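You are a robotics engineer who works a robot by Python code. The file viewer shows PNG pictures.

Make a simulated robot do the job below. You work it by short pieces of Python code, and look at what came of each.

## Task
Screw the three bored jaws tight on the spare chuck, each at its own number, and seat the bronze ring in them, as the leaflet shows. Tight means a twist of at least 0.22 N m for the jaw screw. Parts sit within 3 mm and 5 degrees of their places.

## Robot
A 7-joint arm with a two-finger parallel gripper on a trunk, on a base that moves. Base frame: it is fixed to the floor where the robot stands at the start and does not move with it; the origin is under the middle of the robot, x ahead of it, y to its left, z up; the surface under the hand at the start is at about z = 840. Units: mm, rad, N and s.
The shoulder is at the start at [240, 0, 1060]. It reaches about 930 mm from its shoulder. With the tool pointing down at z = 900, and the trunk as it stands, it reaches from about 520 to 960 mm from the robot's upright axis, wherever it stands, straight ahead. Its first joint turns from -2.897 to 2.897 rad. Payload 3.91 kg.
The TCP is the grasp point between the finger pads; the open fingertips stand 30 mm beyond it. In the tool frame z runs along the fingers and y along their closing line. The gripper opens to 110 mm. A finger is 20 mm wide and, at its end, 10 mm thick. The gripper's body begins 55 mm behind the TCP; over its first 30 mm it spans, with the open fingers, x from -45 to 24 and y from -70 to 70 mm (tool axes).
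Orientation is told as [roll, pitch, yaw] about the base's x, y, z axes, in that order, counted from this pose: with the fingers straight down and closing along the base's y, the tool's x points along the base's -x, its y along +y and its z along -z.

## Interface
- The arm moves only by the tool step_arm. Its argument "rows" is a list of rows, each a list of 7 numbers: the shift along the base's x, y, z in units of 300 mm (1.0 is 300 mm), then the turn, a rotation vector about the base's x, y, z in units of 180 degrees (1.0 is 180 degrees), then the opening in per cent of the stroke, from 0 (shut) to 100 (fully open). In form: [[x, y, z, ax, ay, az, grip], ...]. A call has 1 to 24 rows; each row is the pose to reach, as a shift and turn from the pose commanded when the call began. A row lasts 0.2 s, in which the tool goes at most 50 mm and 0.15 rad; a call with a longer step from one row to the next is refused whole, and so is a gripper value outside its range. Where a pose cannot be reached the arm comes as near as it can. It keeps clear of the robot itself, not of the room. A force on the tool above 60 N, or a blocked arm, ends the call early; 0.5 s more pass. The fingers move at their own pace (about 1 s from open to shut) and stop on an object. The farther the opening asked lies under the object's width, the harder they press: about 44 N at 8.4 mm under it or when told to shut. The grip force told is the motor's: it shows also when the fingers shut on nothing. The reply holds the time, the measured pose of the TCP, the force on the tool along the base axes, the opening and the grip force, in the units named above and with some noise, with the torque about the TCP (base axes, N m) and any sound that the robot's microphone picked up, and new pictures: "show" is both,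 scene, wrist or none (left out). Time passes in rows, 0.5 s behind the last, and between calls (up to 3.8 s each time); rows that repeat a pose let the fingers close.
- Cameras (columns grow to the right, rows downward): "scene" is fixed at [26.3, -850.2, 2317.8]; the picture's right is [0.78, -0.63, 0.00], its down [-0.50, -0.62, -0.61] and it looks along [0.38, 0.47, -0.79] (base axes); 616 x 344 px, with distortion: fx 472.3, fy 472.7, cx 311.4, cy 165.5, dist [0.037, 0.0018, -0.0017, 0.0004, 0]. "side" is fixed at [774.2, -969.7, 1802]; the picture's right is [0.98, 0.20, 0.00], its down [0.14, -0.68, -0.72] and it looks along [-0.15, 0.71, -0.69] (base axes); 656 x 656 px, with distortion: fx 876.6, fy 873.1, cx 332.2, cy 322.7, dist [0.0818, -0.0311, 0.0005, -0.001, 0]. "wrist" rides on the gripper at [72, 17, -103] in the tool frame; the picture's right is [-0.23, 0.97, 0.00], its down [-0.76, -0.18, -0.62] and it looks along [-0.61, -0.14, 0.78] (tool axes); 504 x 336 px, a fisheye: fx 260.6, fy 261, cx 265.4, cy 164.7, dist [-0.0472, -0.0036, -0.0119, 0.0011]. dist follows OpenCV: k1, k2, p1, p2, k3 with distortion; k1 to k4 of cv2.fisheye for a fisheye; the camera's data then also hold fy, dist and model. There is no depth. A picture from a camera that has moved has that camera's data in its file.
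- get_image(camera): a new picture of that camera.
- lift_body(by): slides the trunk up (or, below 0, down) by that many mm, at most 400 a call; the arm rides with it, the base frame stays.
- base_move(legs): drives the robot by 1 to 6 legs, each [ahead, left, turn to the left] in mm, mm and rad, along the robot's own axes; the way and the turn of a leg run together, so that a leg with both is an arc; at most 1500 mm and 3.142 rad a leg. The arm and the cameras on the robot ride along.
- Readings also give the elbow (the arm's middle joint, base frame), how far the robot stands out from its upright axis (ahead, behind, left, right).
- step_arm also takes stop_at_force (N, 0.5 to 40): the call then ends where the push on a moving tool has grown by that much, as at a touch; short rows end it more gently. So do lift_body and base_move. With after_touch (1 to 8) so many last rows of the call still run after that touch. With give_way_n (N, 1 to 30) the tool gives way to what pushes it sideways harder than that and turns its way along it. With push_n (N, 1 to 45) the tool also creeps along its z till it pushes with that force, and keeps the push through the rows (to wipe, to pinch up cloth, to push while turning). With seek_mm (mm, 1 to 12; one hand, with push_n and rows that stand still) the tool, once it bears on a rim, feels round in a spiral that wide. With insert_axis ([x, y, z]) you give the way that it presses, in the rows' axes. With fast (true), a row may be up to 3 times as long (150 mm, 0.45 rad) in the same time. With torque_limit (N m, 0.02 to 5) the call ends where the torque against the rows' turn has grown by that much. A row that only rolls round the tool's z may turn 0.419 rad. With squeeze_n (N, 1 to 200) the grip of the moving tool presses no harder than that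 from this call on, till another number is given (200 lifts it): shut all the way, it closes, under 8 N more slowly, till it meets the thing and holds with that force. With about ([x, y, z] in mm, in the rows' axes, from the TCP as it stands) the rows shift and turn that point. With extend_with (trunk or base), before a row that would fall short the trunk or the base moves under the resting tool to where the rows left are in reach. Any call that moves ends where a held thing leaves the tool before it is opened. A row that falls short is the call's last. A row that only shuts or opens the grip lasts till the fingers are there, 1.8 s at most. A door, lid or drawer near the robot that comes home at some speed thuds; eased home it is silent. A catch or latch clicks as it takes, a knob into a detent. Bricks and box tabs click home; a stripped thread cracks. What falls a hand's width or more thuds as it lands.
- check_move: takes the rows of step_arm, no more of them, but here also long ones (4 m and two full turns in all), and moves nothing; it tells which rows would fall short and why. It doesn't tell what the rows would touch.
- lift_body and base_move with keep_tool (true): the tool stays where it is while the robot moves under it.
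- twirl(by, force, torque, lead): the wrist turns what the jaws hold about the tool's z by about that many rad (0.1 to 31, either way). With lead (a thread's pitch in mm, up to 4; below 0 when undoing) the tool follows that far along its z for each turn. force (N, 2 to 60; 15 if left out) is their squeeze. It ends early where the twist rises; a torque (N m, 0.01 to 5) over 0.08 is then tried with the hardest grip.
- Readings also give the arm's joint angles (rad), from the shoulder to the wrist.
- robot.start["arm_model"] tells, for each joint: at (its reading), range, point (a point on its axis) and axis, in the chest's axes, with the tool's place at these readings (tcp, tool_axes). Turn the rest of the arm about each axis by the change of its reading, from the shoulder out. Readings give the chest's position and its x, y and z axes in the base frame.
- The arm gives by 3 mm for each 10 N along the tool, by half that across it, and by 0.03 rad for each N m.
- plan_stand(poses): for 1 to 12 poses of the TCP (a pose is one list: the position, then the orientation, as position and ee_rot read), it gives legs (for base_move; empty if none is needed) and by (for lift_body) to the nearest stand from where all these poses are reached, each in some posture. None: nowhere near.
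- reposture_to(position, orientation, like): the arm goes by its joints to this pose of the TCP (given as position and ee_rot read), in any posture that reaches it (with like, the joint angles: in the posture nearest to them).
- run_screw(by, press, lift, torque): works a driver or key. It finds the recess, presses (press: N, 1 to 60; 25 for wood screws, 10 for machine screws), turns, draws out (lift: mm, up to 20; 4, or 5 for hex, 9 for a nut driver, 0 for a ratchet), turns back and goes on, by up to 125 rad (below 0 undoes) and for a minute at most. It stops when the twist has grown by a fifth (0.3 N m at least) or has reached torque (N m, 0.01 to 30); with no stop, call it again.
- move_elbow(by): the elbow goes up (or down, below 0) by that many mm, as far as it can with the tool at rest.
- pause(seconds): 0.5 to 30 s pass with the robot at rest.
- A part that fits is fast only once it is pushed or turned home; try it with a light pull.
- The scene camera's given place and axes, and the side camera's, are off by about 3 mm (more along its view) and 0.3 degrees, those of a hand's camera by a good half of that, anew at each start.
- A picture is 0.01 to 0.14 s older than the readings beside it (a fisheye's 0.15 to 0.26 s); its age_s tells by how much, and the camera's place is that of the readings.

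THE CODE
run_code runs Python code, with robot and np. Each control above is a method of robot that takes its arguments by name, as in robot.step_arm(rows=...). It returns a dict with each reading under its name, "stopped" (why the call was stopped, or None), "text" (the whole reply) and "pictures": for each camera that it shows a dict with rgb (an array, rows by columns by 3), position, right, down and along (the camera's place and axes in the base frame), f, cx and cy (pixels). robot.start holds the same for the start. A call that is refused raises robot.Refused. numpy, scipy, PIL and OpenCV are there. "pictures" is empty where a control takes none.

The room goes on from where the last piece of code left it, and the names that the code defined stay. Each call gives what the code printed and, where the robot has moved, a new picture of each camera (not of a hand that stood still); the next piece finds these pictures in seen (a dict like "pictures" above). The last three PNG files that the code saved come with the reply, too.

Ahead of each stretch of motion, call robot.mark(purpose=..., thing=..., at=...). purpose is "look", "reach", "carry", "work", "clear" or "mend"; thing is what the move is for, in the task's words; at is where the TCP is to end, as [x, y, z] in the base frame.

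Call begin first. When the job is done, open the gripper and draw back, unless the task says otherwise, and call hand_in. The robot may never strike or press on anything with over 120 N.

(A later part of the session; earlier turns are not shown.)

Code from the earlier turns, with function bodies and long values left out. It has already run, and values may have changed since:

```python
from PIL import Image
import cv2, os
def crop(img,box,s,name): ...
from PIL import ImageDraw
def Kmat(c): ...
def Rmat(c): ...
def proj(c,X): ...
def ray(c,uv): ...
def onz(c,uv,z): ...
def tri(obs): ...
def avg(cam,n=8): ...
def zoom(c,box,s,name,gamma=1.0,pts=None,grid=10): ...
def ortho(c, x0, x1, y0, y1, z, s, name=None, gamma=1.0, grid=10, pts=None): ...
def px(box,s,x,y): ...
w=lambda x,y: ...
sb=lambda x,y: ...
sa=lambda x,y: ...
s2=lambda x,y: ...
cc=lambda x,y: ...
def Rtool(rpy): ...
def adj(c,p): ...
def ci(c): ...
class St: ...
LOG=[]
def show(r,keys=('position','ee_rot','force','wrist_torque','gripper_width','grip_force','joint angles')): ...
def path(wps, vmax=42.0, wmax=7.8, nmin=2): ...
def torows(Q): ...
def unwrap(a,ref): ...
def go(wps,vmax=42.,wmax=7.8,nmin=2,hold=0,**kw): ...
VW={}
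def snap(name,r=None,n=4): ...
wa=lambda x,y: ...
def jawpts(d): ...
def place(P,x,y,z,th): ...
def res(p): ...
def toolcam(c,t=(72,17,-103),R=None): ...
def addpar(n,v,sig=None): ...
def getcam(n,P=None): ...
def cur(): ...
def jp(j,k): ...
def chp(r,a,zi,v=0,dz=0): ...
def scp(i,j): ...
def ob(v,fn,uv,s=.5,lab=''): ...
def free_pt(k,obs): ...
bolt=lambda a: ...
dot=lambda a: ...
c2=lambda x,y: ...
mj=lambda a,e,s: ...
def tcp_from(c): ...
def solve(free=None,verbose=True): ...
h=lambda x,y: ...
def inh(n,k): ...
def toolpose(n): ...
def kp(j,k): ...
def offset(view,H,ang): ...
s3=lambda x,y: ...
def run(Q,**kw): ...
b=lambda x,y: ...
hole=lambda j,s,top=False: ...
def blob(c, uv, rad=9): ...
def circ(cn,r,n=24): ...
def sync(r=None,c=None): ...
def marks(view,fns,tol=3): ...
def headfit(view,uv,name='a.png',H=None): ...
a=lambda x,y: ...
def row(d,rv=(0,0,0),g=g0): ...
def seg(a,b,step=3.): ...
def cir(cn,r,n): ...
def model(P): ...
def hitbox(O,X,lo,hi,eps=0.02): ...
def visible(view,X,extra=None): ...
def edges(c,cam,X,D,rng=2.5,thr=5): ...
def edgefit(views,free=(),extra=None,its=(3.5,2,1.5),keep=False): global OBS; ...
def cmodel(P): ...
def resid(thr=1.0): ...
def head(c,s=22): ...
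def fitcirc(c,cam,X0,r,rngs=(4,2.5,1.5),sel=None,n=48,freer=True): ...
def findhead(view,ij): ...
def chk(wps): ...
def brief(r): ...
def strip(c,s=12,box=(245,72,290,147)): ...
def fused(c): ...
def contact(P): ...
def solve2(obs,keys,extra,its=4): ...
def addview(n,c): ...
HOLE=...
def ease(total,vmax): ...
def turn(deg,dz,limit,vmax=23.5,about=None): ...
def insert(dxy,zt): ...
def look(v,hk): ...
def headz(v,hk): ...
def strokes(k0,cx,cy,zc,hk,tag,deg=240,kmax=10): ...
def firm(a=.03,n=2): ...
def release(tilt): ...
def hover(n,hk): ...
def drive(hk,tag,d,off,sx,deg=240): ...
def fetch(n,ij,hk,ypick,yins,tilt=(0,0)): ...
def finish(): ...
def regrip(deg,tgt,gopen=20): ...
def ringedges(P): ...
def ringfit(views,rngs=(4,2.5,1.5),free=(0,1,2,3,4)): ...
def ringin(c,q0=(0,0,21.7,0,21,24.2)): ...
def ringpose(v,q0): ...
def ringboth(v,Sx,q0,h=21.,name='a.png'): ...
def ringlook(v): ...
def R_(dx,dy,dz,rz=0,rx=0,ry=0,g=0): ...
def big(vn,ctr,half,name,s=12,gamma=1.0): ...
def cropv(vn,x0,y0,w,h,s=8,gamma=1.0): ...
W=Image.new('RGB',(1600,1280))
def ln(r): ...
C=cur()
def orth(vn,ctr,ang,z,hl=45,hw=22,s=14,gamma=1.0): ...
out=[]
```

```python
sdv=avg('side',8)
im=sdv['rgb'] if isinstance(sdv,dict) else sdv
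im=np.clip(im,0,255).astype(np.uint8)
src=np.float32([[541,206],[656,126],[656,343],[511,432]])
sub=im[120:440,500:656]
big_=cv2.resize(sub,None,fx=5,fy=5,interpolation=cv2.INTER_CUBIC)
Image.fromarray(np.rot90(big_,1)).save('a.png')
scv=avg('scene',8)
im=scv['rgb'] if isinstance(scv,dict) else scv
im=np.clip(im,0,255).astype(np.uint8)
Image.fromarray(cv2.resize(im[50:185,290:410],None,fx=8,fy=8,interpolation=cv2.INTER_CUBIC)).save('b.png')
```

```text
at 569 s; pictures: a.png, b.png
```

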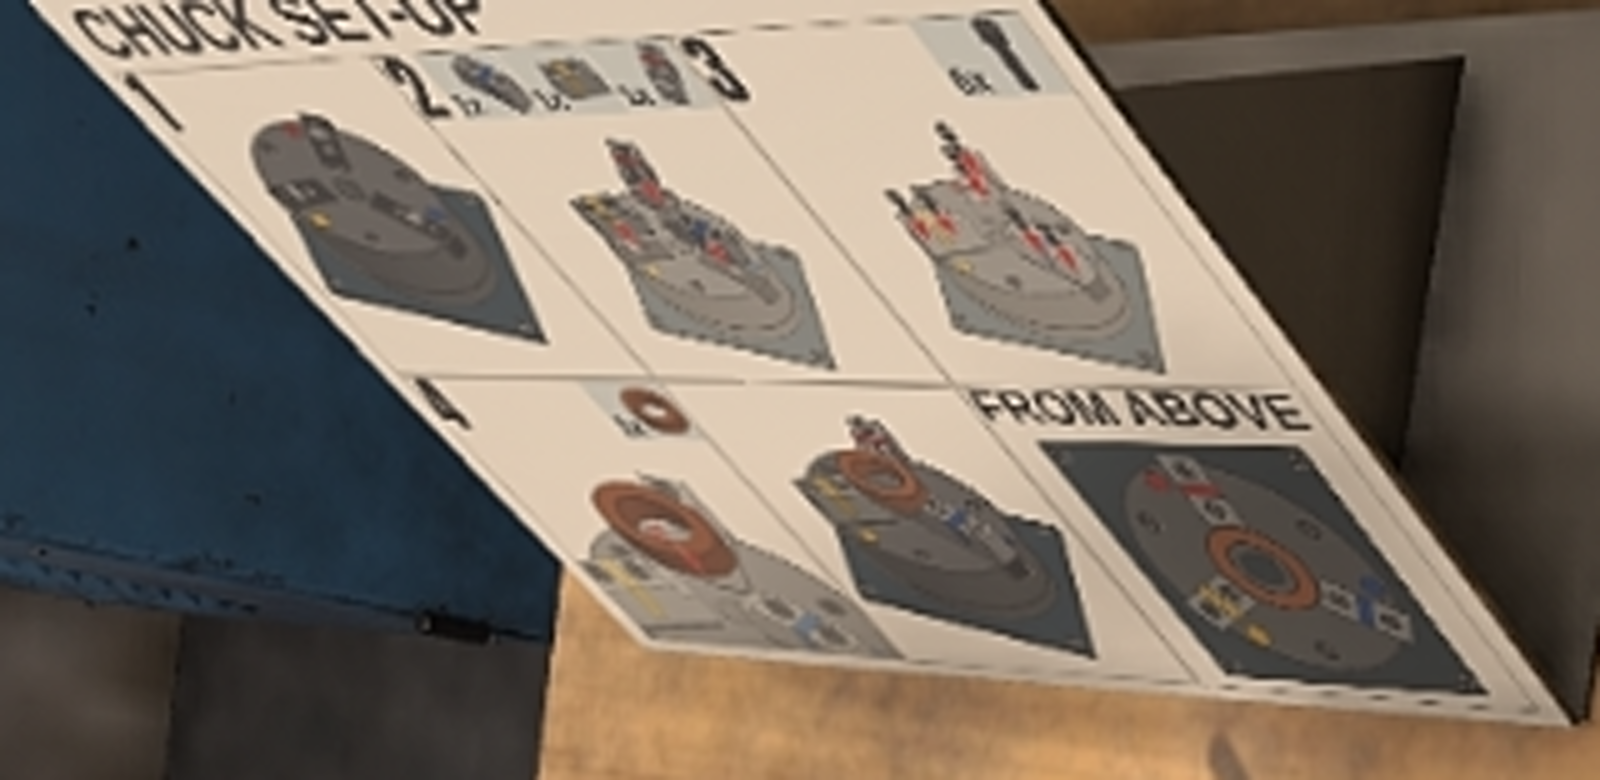

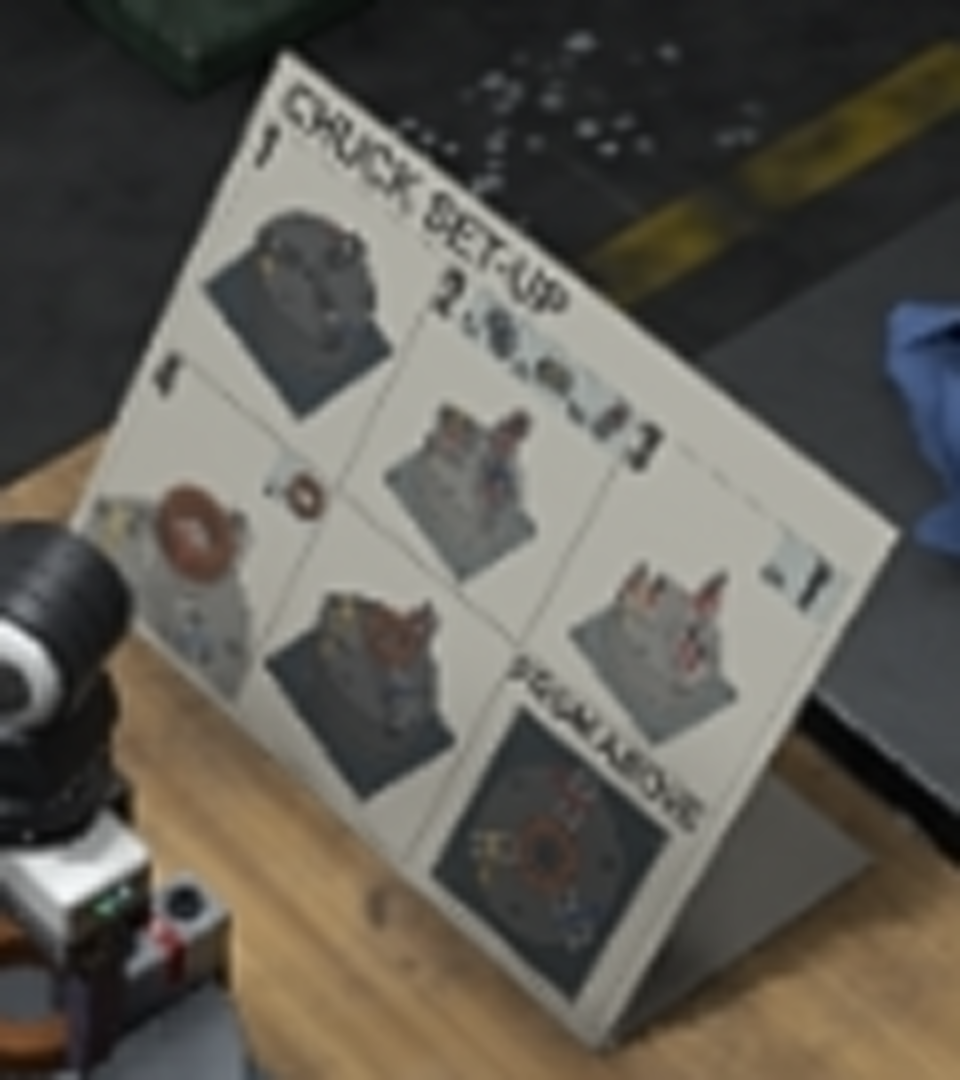

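```python
robot.mark(purpose="work",thing="bronze ring",at=[609.5,-37.8,997.5])
seq_=[(0.0,2,0.5),(-0.8,5,1),(-1.6,2,1),(-2.4,-2,1),(-3.2,-6,1),(-4.0,-2,1),(-4.8,2,1),(-5.6,5,1),(-6.2,2,1),(-6.6,-1,1),(-6.6,-1,1)]
rows=[R_(0.25*f,0.2*f,dz,rz,rx=0.5*f,ry=-1.3*f) for dz,rz,f in seq_]
r=robot.step_arm(rows=rows,about=[-2.6,-0.4,-39.1],stop_at_force=25)
print(r['text'])
q,p=ringlook('zz3')
```

```text
clock: 571.7
position: [609.2, -38.0, 1000.8]
ee_rot: [-0.001, 0.022, 0.013]
force: [-3.1, 1.4, 10.8]
wrist_torque: [-0.17, 0.0, 0.56]
gripper_width: 79.8
grip_force: 43.9
joint angles: [-1.04, 1.857, 1.295, 2.152, 1.159, 1.642, 1.962]
elbow: [444.7, 277.3, 1167.5]
joints allow a turn about the tool's z of: [1.047, -5.061]
trunk travel left (down, up): [-574.0, 108.0]
robot x, y, heading: [0.6, 1.2, -0.001]
stands out: [662.0, 340.0, 345.0, 340.0]
chest position: [140.2, 0.3, 1057.4]
chest axes: [[1.0, 0.0001, 0.0008], [-0.0001, 1.0, -0.0004], [-0.0008, 0.0004, 1.0]]
   pos [609.2, -38.1, 1000.8] rot [0.001, 0.025, 0.011] F [-1.87, 2.42, 10.31] T [-0.24, -0.02, 0.56] w 79.4 q7 1.963 t 572.2 
tool [ 608.72  -38.28 1000.08] [-0.08  1.42  0.69]
zz3 ring bottom [607.54 -38.29 963.69] rx,ry [-0.27  4.23] radii [39.88 24.03] err 0.18
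at 572 s; pictures: scene, wrist, side, a.png, b.png
```

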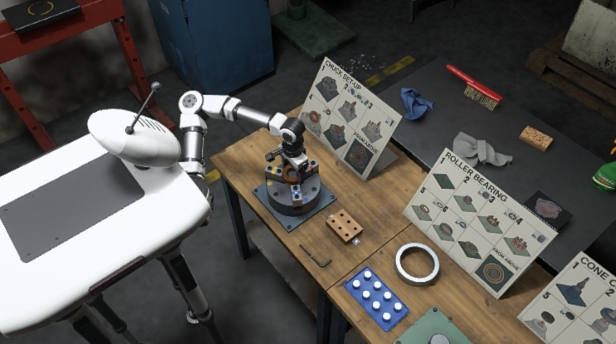

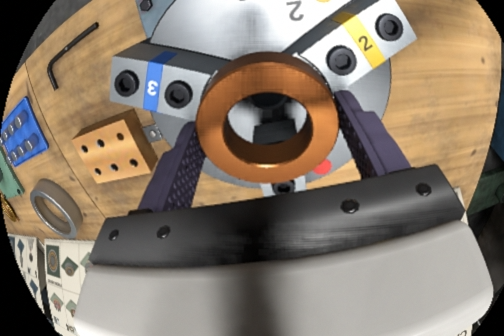

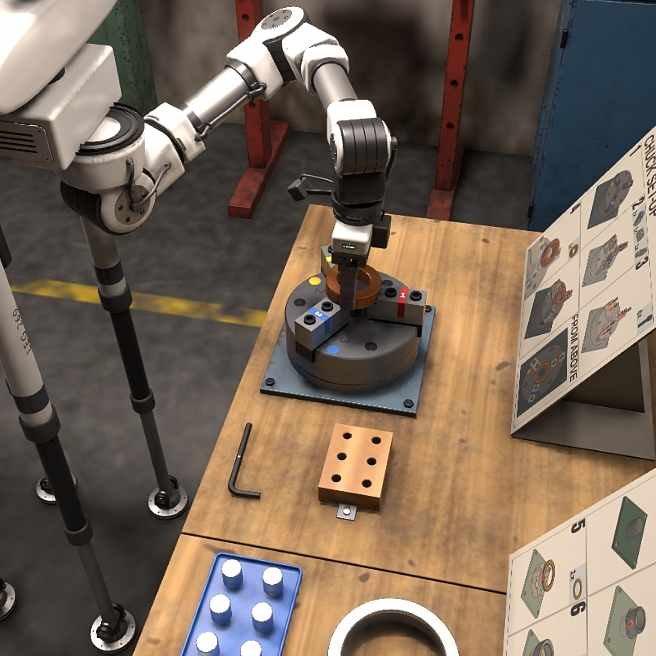

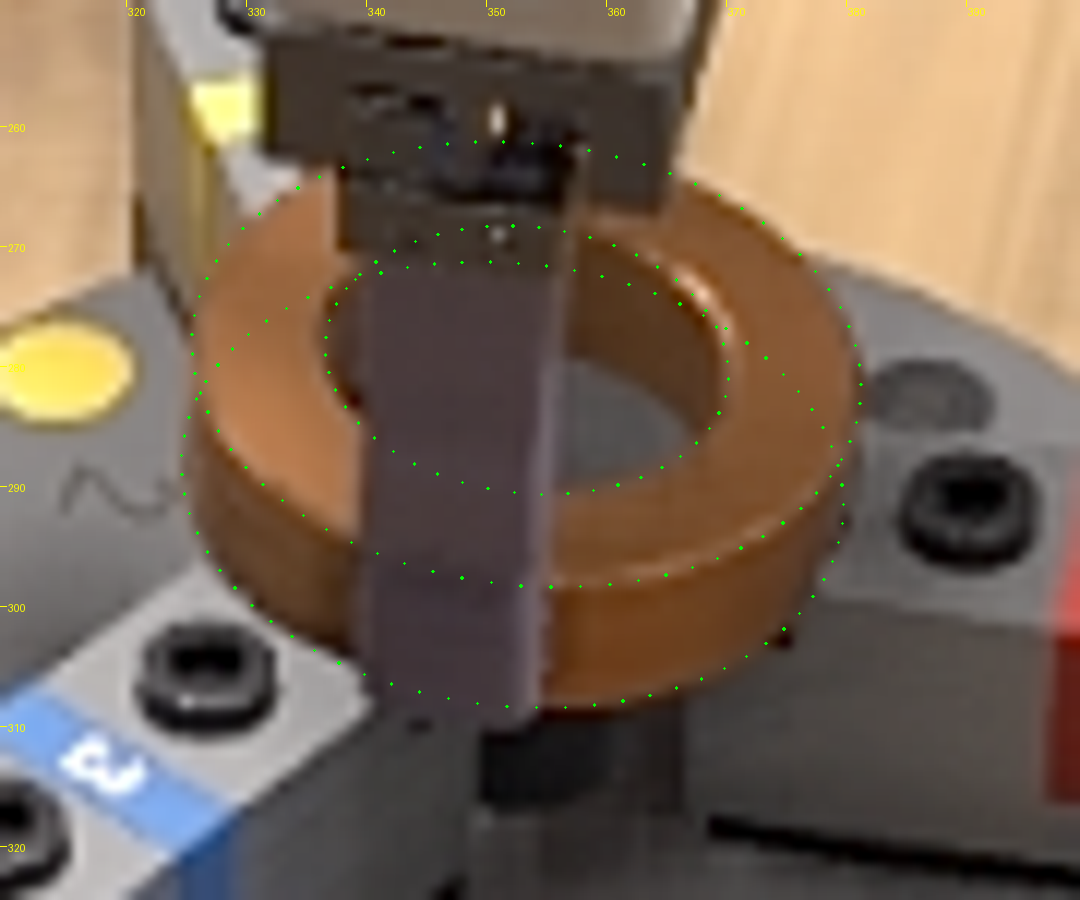

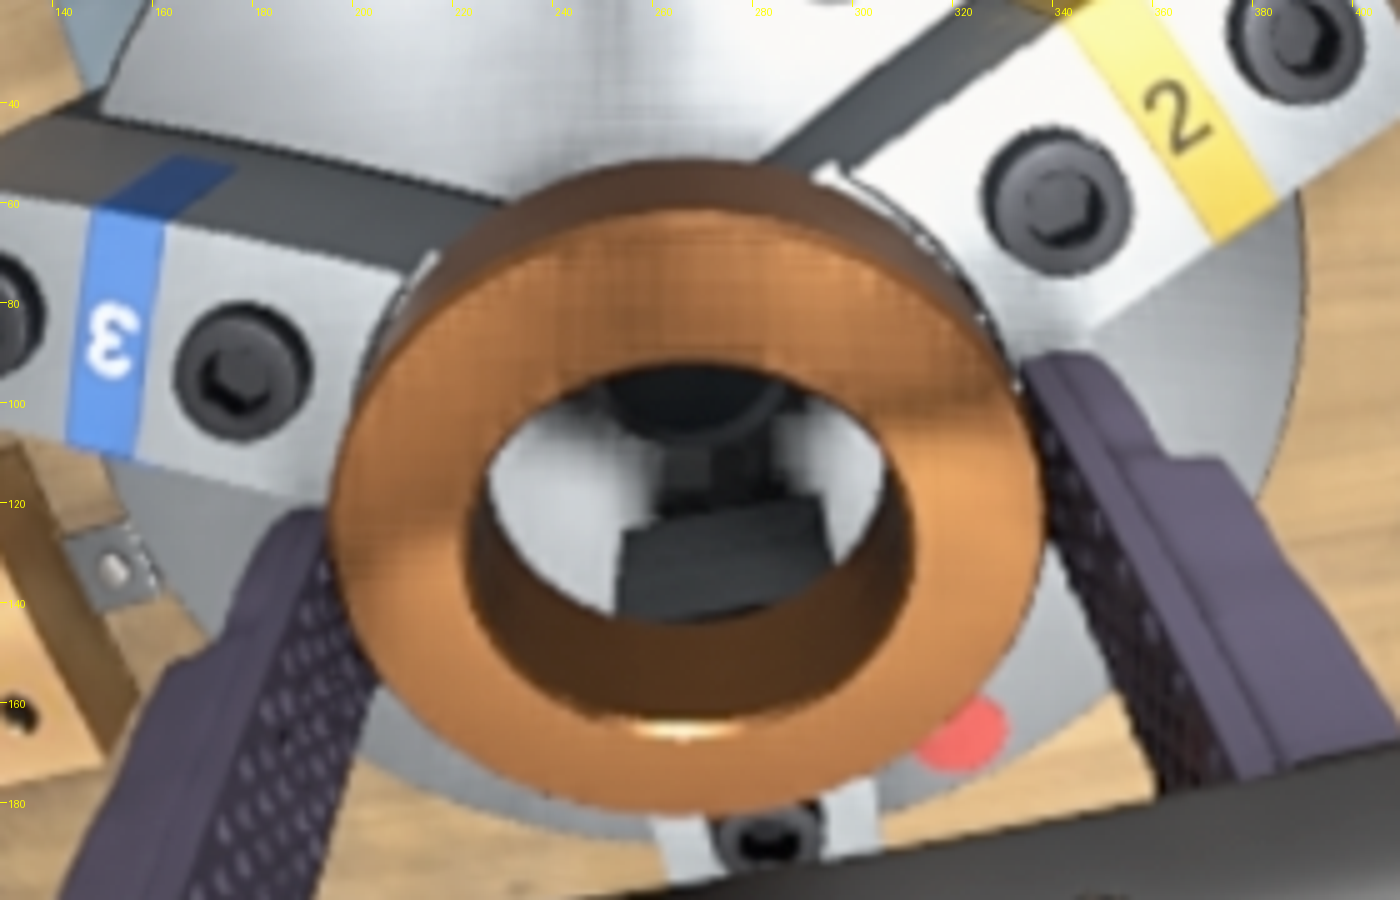

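```python
wv=avg('wrist',8)
VW['zz3a']=dict(VW['zz3']);VW['zz3a']['rgb']=np.clip(wv['rgb'],0,255).astype(np.uint8)
W=Image.new('RGB',(1600,1000))
W.paste(cropv('zz3a',180,60,40,62,s=16),(0,0))
W.paste(cropv('zz3a',282,45,60,62,s=16),(640,0))
W.save('a.png')
sv=avg('side',10)
VW['sd3']=dict(rgb=np.clip(sv['rgb'],0,255).astype(np.uint8))
cropv('sd3',315,255,80,70,s=16,gamma=0.55).save('b.png')
C=cur()
c=getcam('zz3',C)
CAM_=c
# ortho at z=965.5
def orth2(c,rgb,z,h=55,s=12,gamma=1):
    a=np.arange(-h,h,1/s);A,B=np.meshgrid(a,-a)
    X=np.c_[607.92+A.ravel(),-38.13+B.ravel(),np.full(A.size,z)]
    uv=np.array(proj(c,X)).reshape(-1,2)
    im=cv2.remap(rgb,uv[:,0].reshape(A.shape).astype(np.float32),uv[:,1].reshape(A.shape).astype(np.float32),cv2.INTER_CUBIC)
    im=Image.fromarray(((im/255.)**gamma*255).astype(np.uint8));d=ImageDraw.Draw(im)
    for rr,col in ((40,(0,255,0)),(42,(255,0,0))):
        for t in np.radians(np.arange(0,360,2)):
            x_,y_=(h+rr*np.cos(t))*s,(h-rr*np.sin(t))*s
            d.ellipse([x_-1,y_-1,x_+1,y_+1],fill=col)
    return im
orth2(c,VW['zz3a']['rgb'],966).save('c.png')
```

```text
at 572 s; pictures: a.png, b.png, c.png
```

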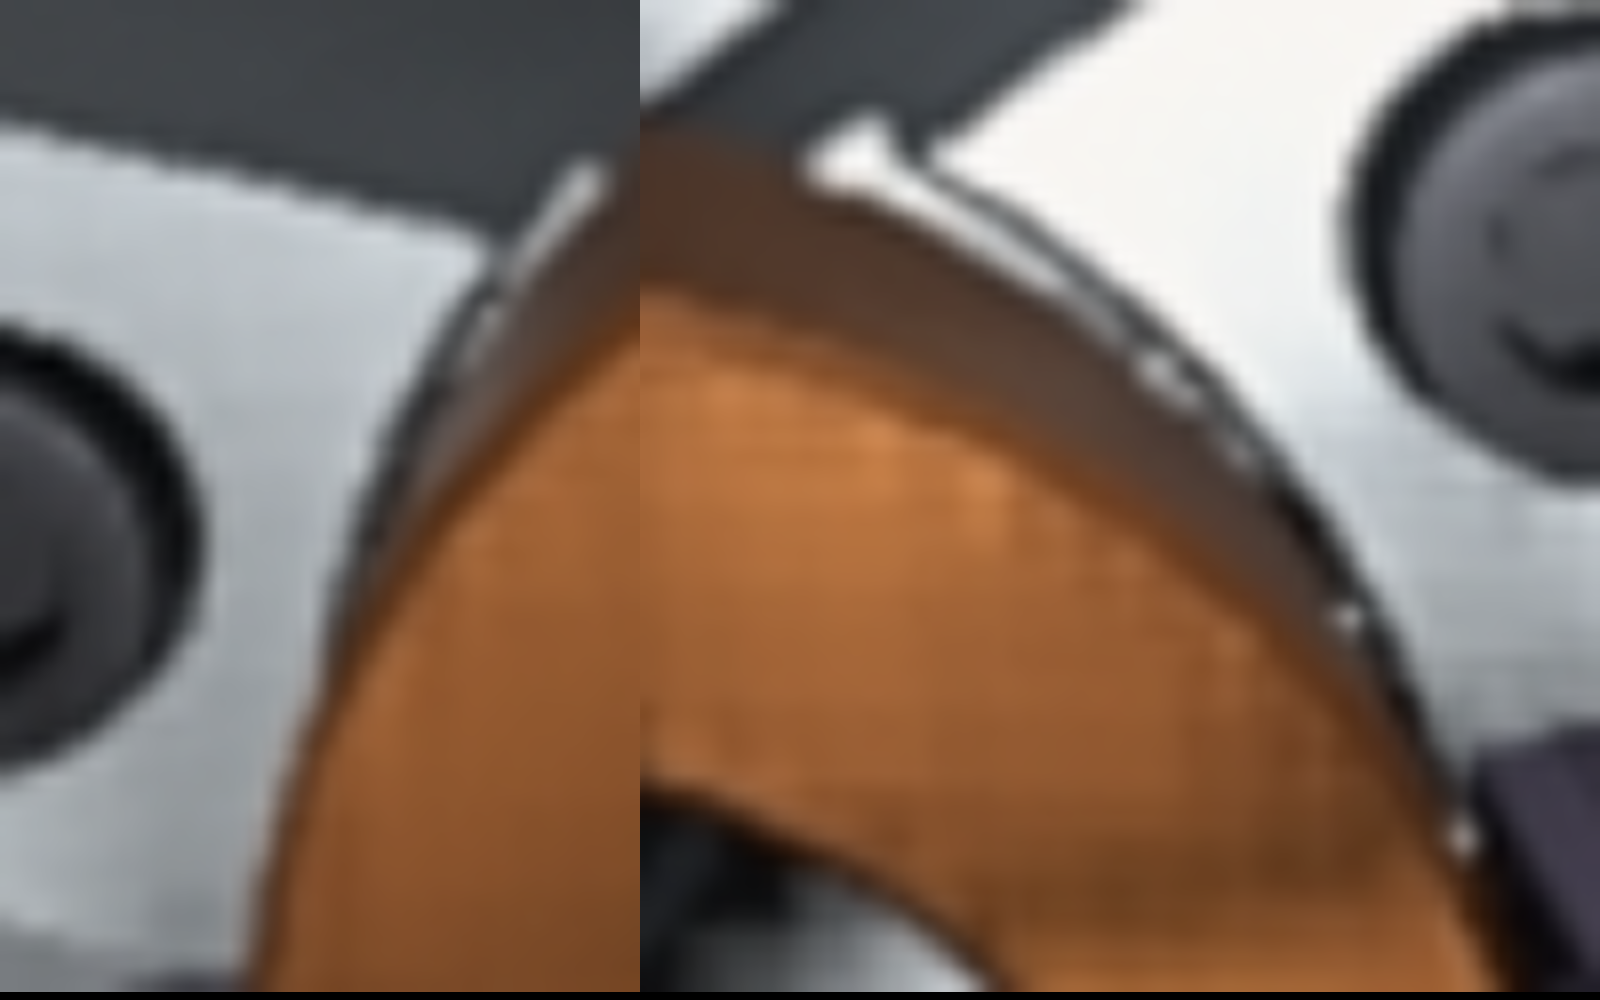

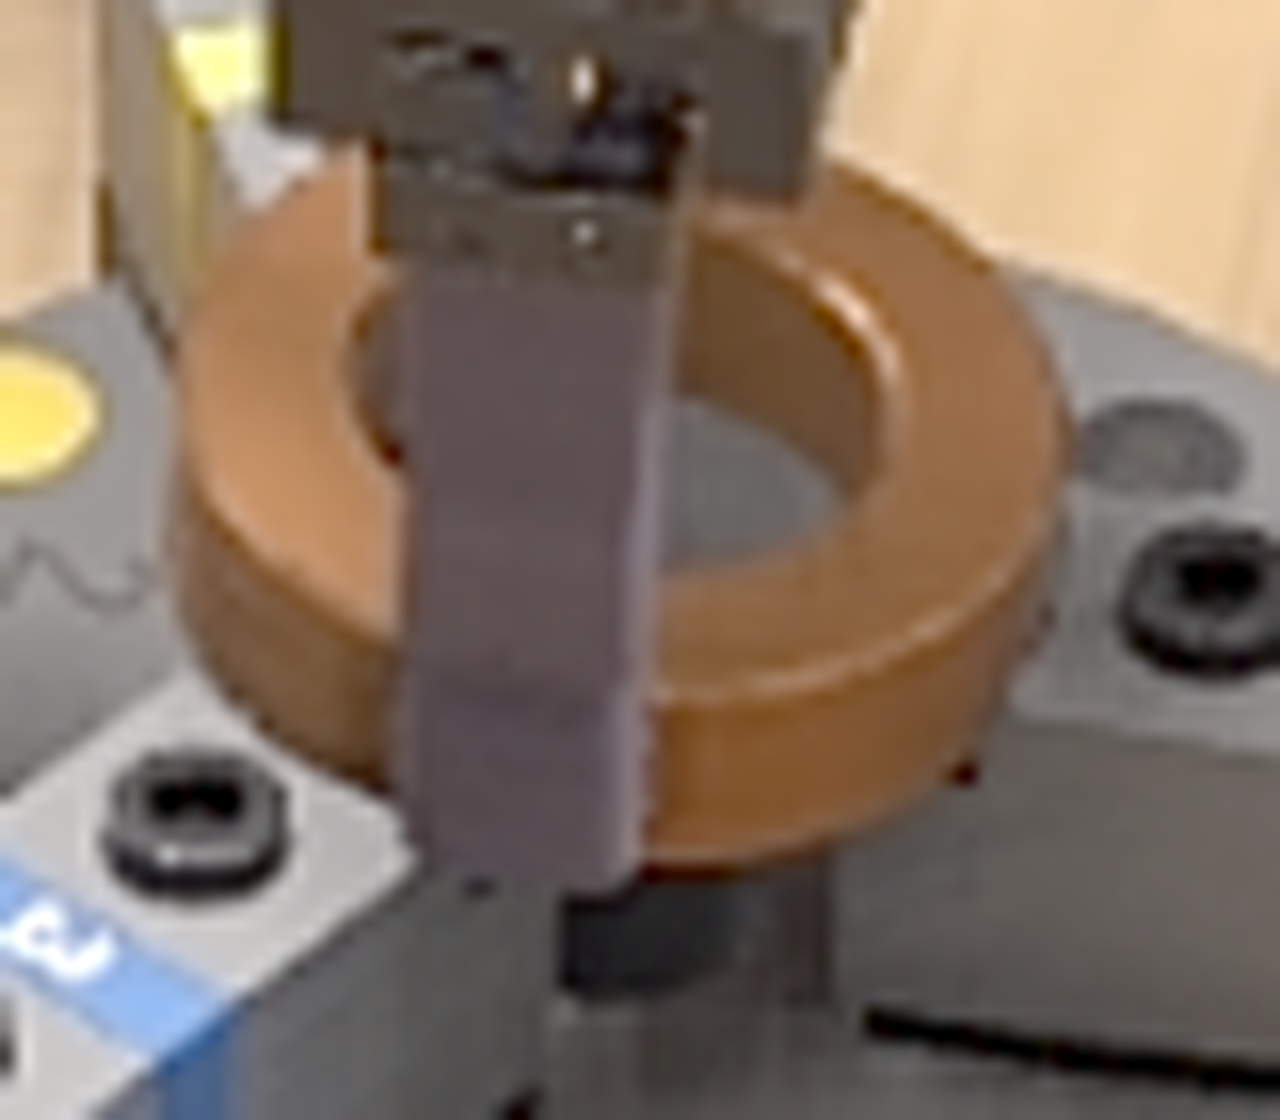

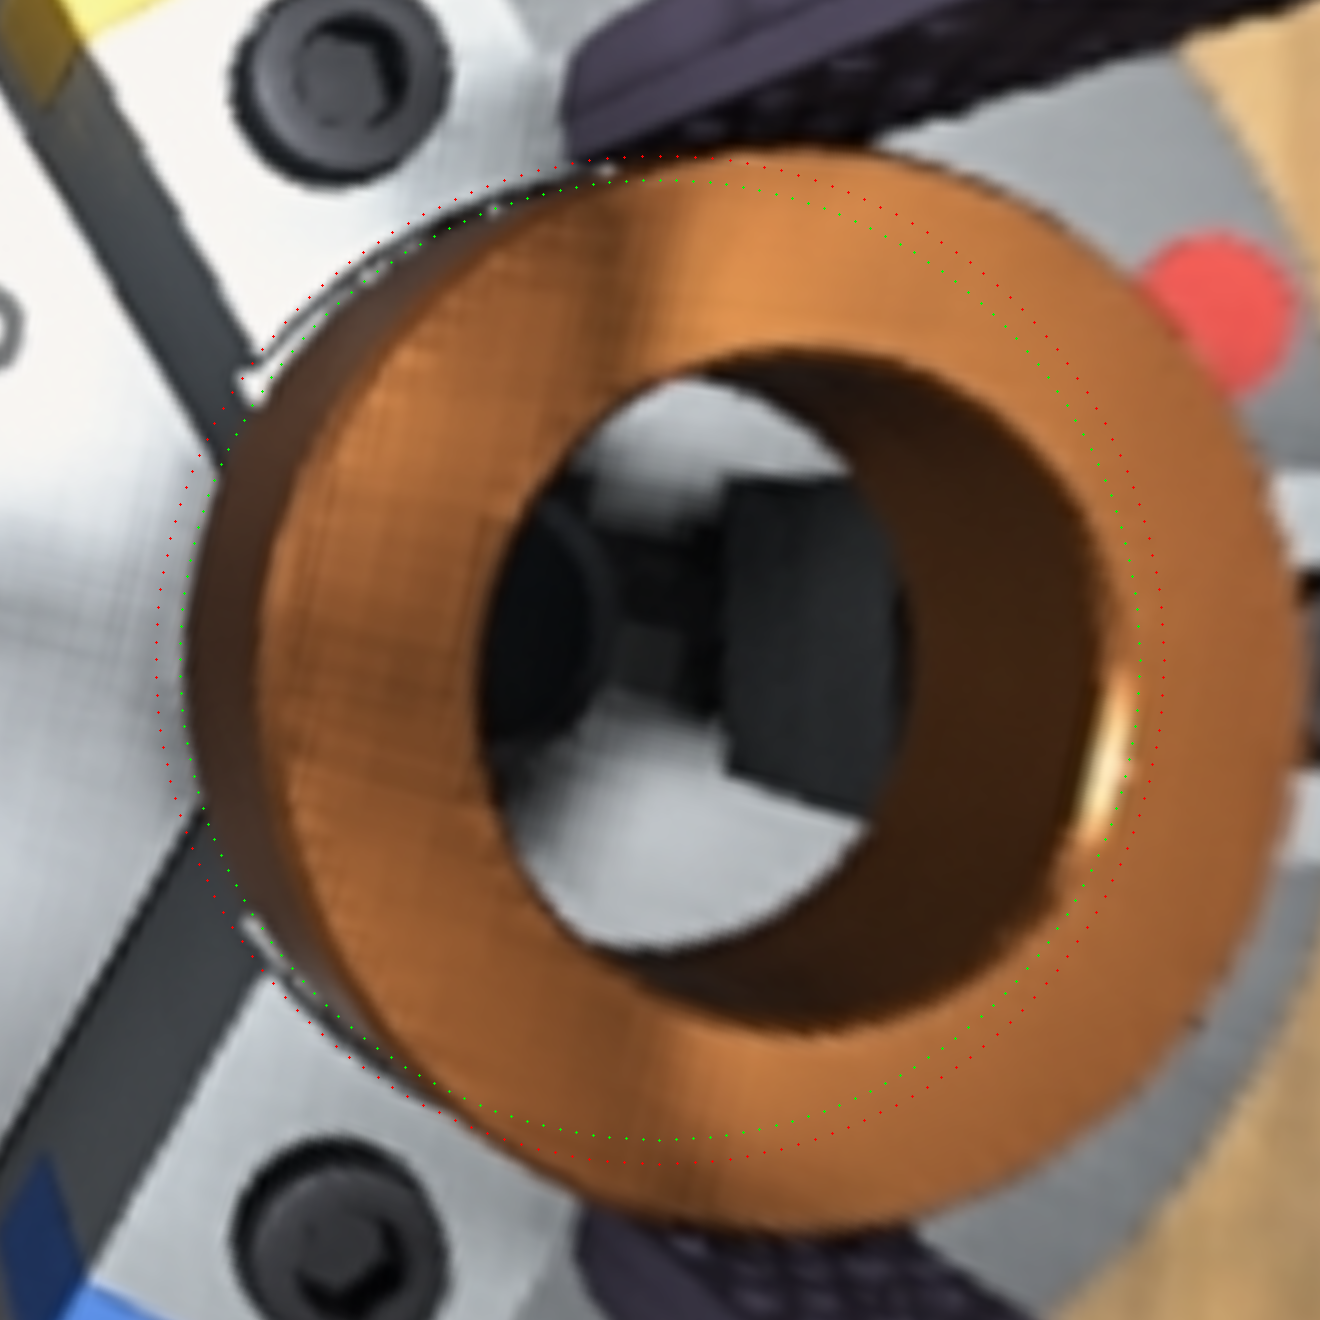

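```python
robot.mark(purpose="work",thing="bronze ring",at=[608.0,-36.8,997.5])
rows=[R_(0.15,0.6,0,0.5,ry=-0.5),R_(0.3,1.2,0,1,ry=-1.2),R_(0.45,1.8,0,1,ry=-2),R_(0.5,2.0,-0.3,1,ry=-2.5),R_(0.5,2.0,-0.3,1,ry=-2.5)]
r=robot.step_arm(rows=rows,about=[-1.2,0,-36.4],stop_at_force=25)
print(r['text'])
q,p=ringlook('zz4')
```

```text
clock: 573.5
position: [607.0, -38.3, 1001.8]
ee_rot: [-0.001, -0.018, 0.007]
force: [2.0, -4.6, 9.6]
wrist_torque: [-0.06, 0.1, 0.01]
gripper_width: 79.5
grip_force: 44.0
joint angles: [-1.056, 1.859, 1.283, 2.182, 1.187, 1.625, 1.955]
elbow: [438.0, 279.0, 1167.1]
joints allow a turn about the tool's z of: [1.047, -5.061]
trunk travel left (down, up): [-574.0, 108.0]
robot x, y, heading: [0.6, 1.2, -0.001]
stands out: [653.0, 340.0, 347.0, 340.0]
chest position: [140.5, -0.2, 1057.3]
chest axes: [[1.0, -0.0001, 0.0005], [0.0001, 1.0, 0.0002], [-0.0005, -0.0002, 1.0]]
   pos [607.0, -38.3, 1001.8] rot [0.001, -0.018, 0.005] F [2.42, -3.5, 9.77] T [-0.16, 0.09, -0.06] w 79.4 q7 1.955 t 574.0 
tool [607.68 -38.36 999.98] [ 0.03 -1.08  0.34]
zz4 ring bottom [607.53 -38.35 963.67] rx,ry [-0.19  4.27] radii [39.9  24.01] err 0.18
at 574 s; pictures: scene, wrist, side, a.png, b.png
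```

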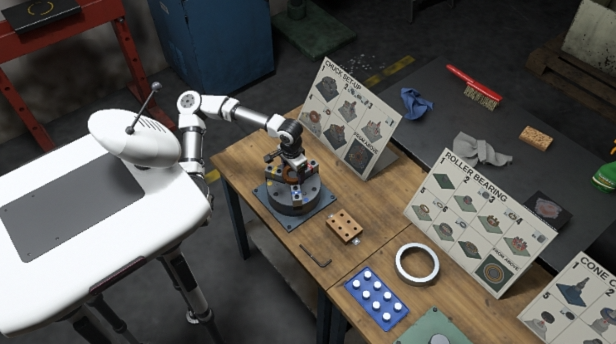

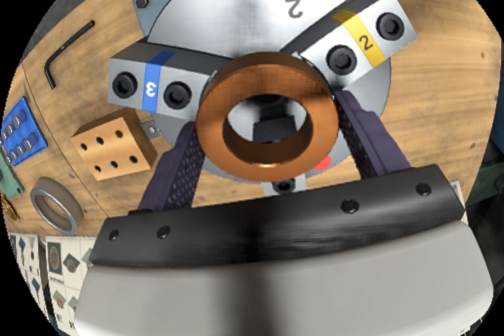

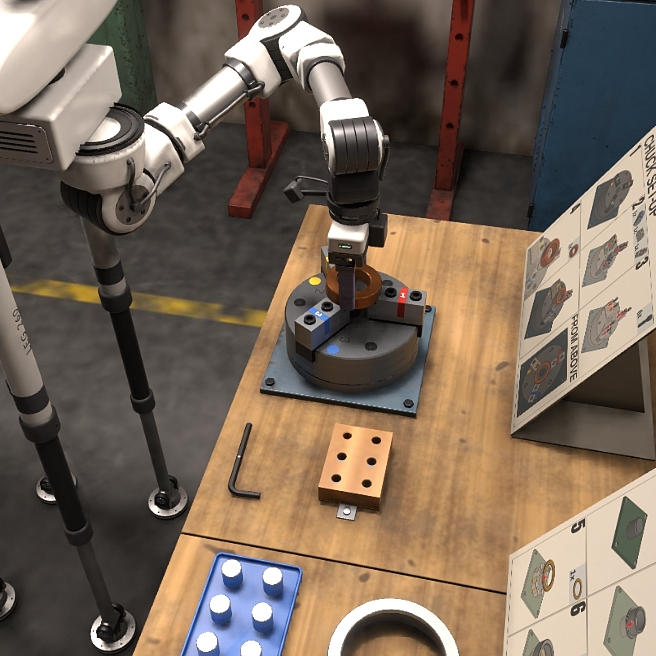

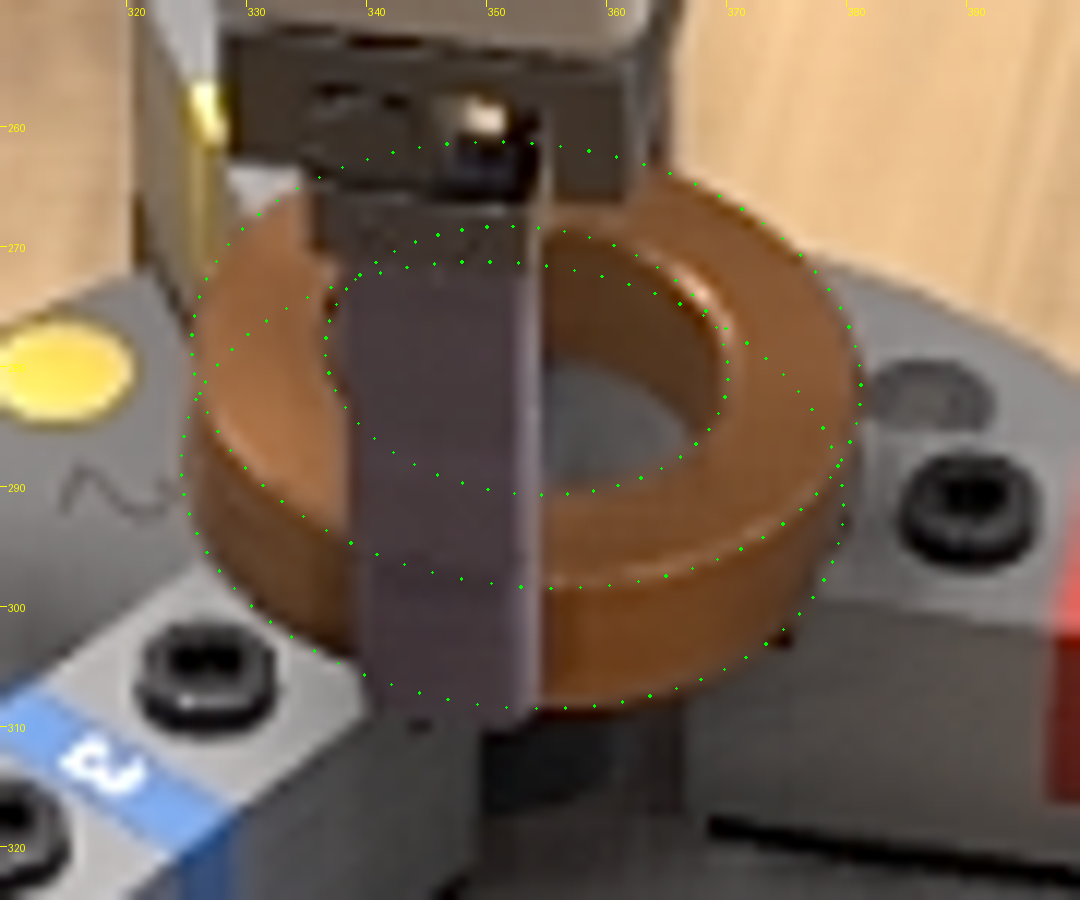

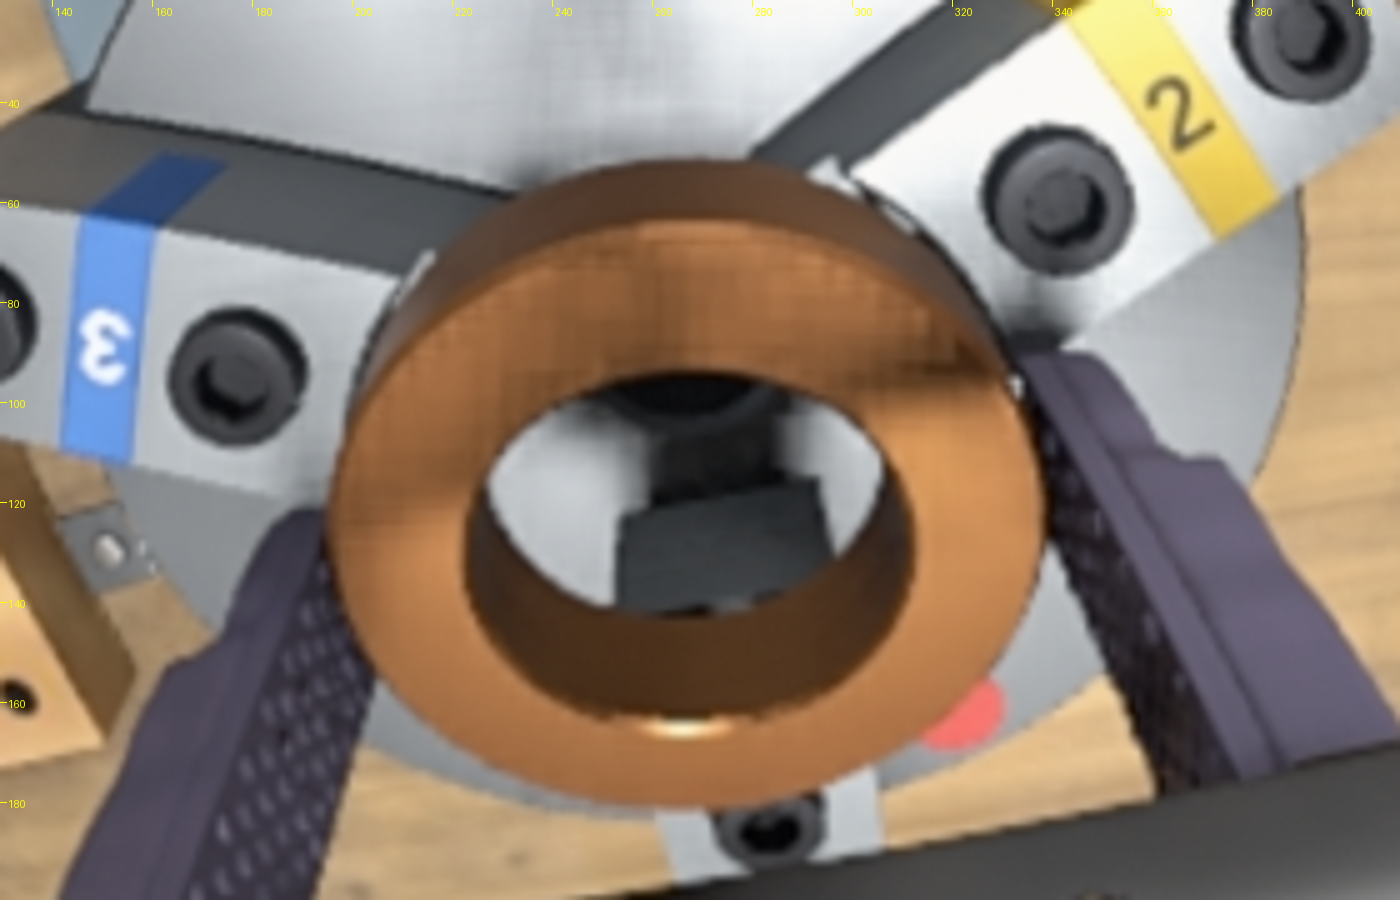

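```python
robot.mark(purpose="mend",thing="bronze ring",at=[595.6,-38.3,1021])
g1_,g2_=81,44
rows=[R_(0.3,-0.5,2.2,g=0),R_(0.35,-0.5,2.9,g=g1_),R_(0.35,-0.5,3.1,g=g1_),R_(0.4,-0.5,5,ry=0.2,g=g1_),R_(0.5,-0.5,12,ry=0.6,rz=-0.2,g=g1_),R_(-0.5,-0.5,20,ry=1.0,rz=-0.3,g=g1_),
      R_(-4,-0.5,25,ry=1.08,rz=-0.3,g=g1_),R_(-8,-0.5,26,ry=1.08,rz=-0.3,g=g2_),R_(-11,-0.5,25.5,ry=1.08,rz=-0.3,g=g2_),R_(-11.7,-0.5,24,ry=1.08,rz=-0.3,g=g2_)]
r=robot.step_arm(rows=rows)
print(r['text'])
q,p=ringlook('zz5')
```

```text
clock: 576.8
position: [595.9, -35.6, 1017.5]
ee_rot: [0.006, -0.005, -0.002]
force: [0.0, -0.3, 0.5]
wrist_torque: [0.03, 0.0, -0.03]
gripper_width: 48.5
grip_force: 0.0
joint angles: [-1.07, 1.876, 1.232, 2.187, 1.133, 1.66, 1.955]
elbow: [432.6, 283.2, 1176.0]
joints allow a turn about the tool's z of: [1.047, -5.061]
trunk travel left (down, up): [-574.0, 108.0]
robot x, y, heading: [0.6, 1.2, -0.001]
stands out: [642.0, 340.0, 348.0, 340.0]
chest position: [138.8, 0.0, 1058.3]
chest axes: [[1.0, 0.0, 0.0], [0.0, 1.0, 0.0], [0.0, 0.0, 1.0]]
   pos [596.0, -35.6, 1017.5] rot [0.006, -0.005, -0.002] F [0.06, 0.33, 0.02] T [0.0, -0.01, -0.01] w 48.5 q7 1.955 t 577.3 
tool [ 595.76  -36.98 1017.8 ] [ 0.4  -0.37 -0.08]
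zz5 ring bottom [607.72 -38.36 978.25] rx,ry [-4.63 -0.46] radii [40.84 23.88] err 0.31
at 577 s; pictures: scene, wrist, side, a.png, b.png
```

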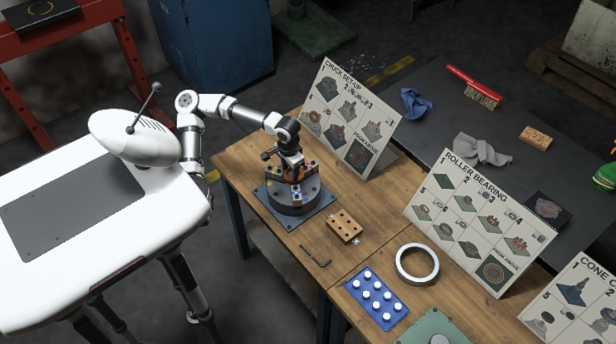

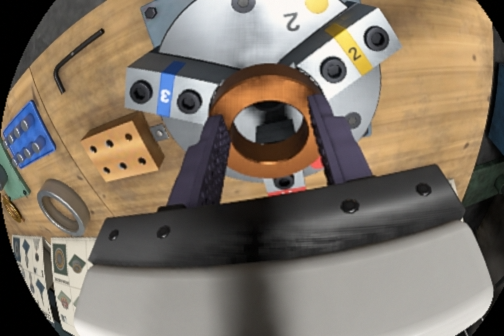

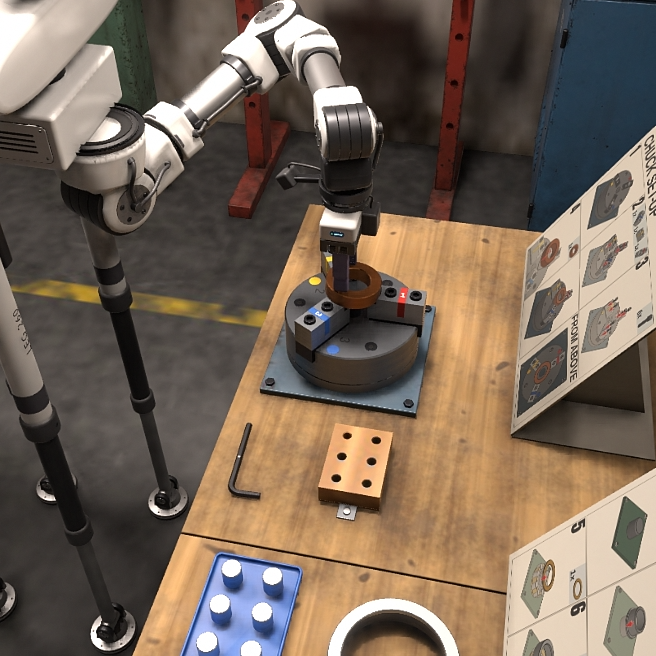

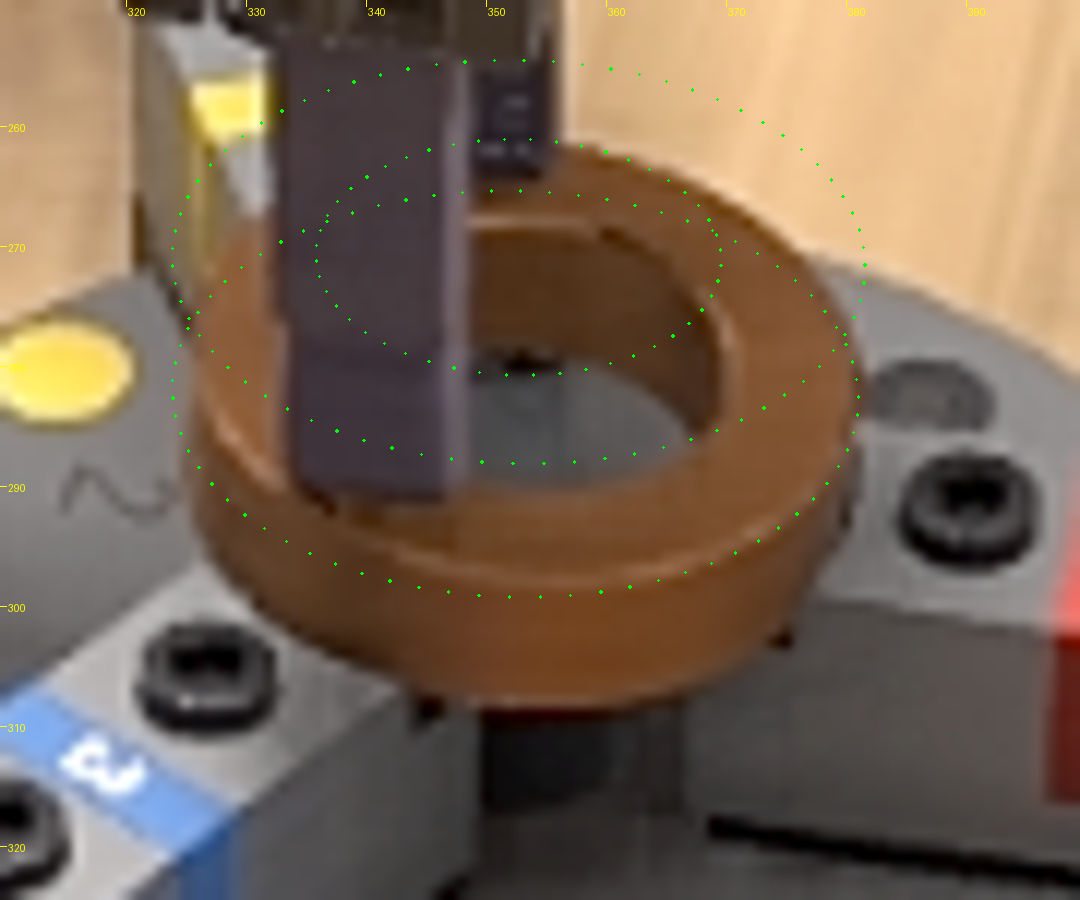

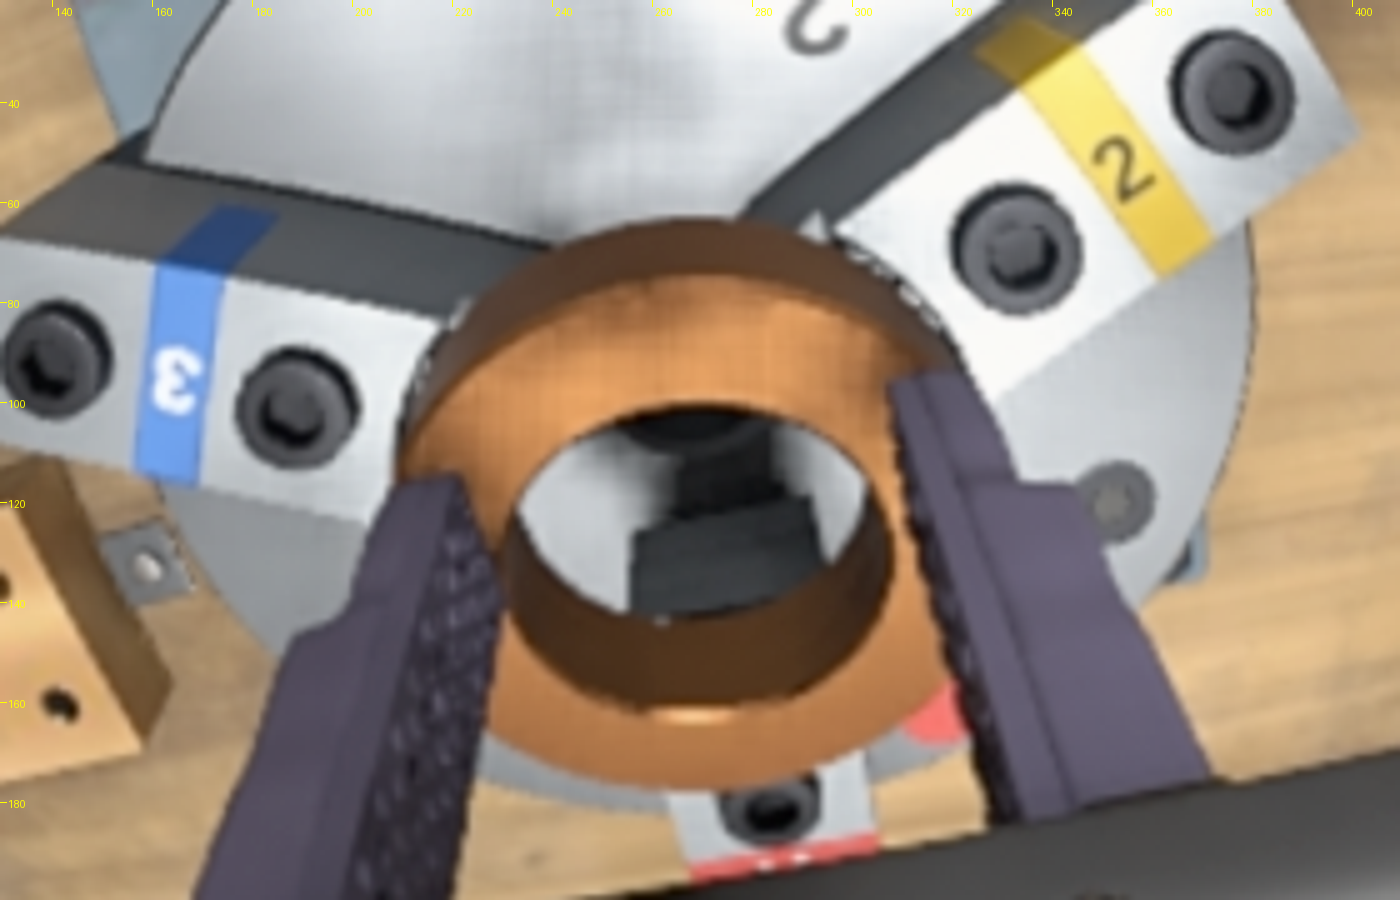

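```python
import dis
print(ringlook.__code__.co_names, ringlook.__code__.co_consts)
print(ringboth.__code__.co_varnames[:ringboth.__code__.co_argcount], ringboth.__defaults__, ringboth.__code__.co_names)
sv=avg('side',6)
o_=ringboth('zz5',sv,np.array([607.53,-38.35,963.67,-0.19,4.27,39.9,24.0]))
print(o_)
```

```text
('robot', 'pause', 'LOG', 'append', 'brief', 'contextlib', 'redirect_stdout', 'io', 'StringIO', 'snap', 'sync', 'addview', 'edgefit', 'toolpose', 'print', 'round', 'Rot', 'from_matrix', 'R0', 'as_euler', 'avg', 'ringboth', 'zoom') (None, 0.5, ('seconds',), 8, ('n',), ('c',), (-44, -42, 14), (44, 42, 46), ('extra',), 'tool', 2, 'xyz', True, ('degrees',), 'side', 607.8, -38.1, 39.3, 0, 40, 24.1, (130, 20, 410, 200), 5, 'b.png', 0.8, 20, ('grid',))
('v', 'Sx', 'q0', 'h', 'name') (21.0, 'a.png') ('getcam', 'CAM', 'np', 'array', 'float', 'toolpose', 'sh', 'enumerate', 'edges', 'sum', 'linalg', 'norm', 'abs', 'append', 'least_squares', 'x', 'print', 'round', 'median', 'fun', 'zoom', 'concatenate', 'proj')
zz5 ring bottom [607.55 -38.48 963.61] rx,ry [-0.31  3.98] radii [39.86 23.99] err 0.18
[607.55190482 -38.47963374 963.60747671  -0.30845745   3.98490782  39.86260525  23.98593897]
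at 577 s; pictures: a.png
```

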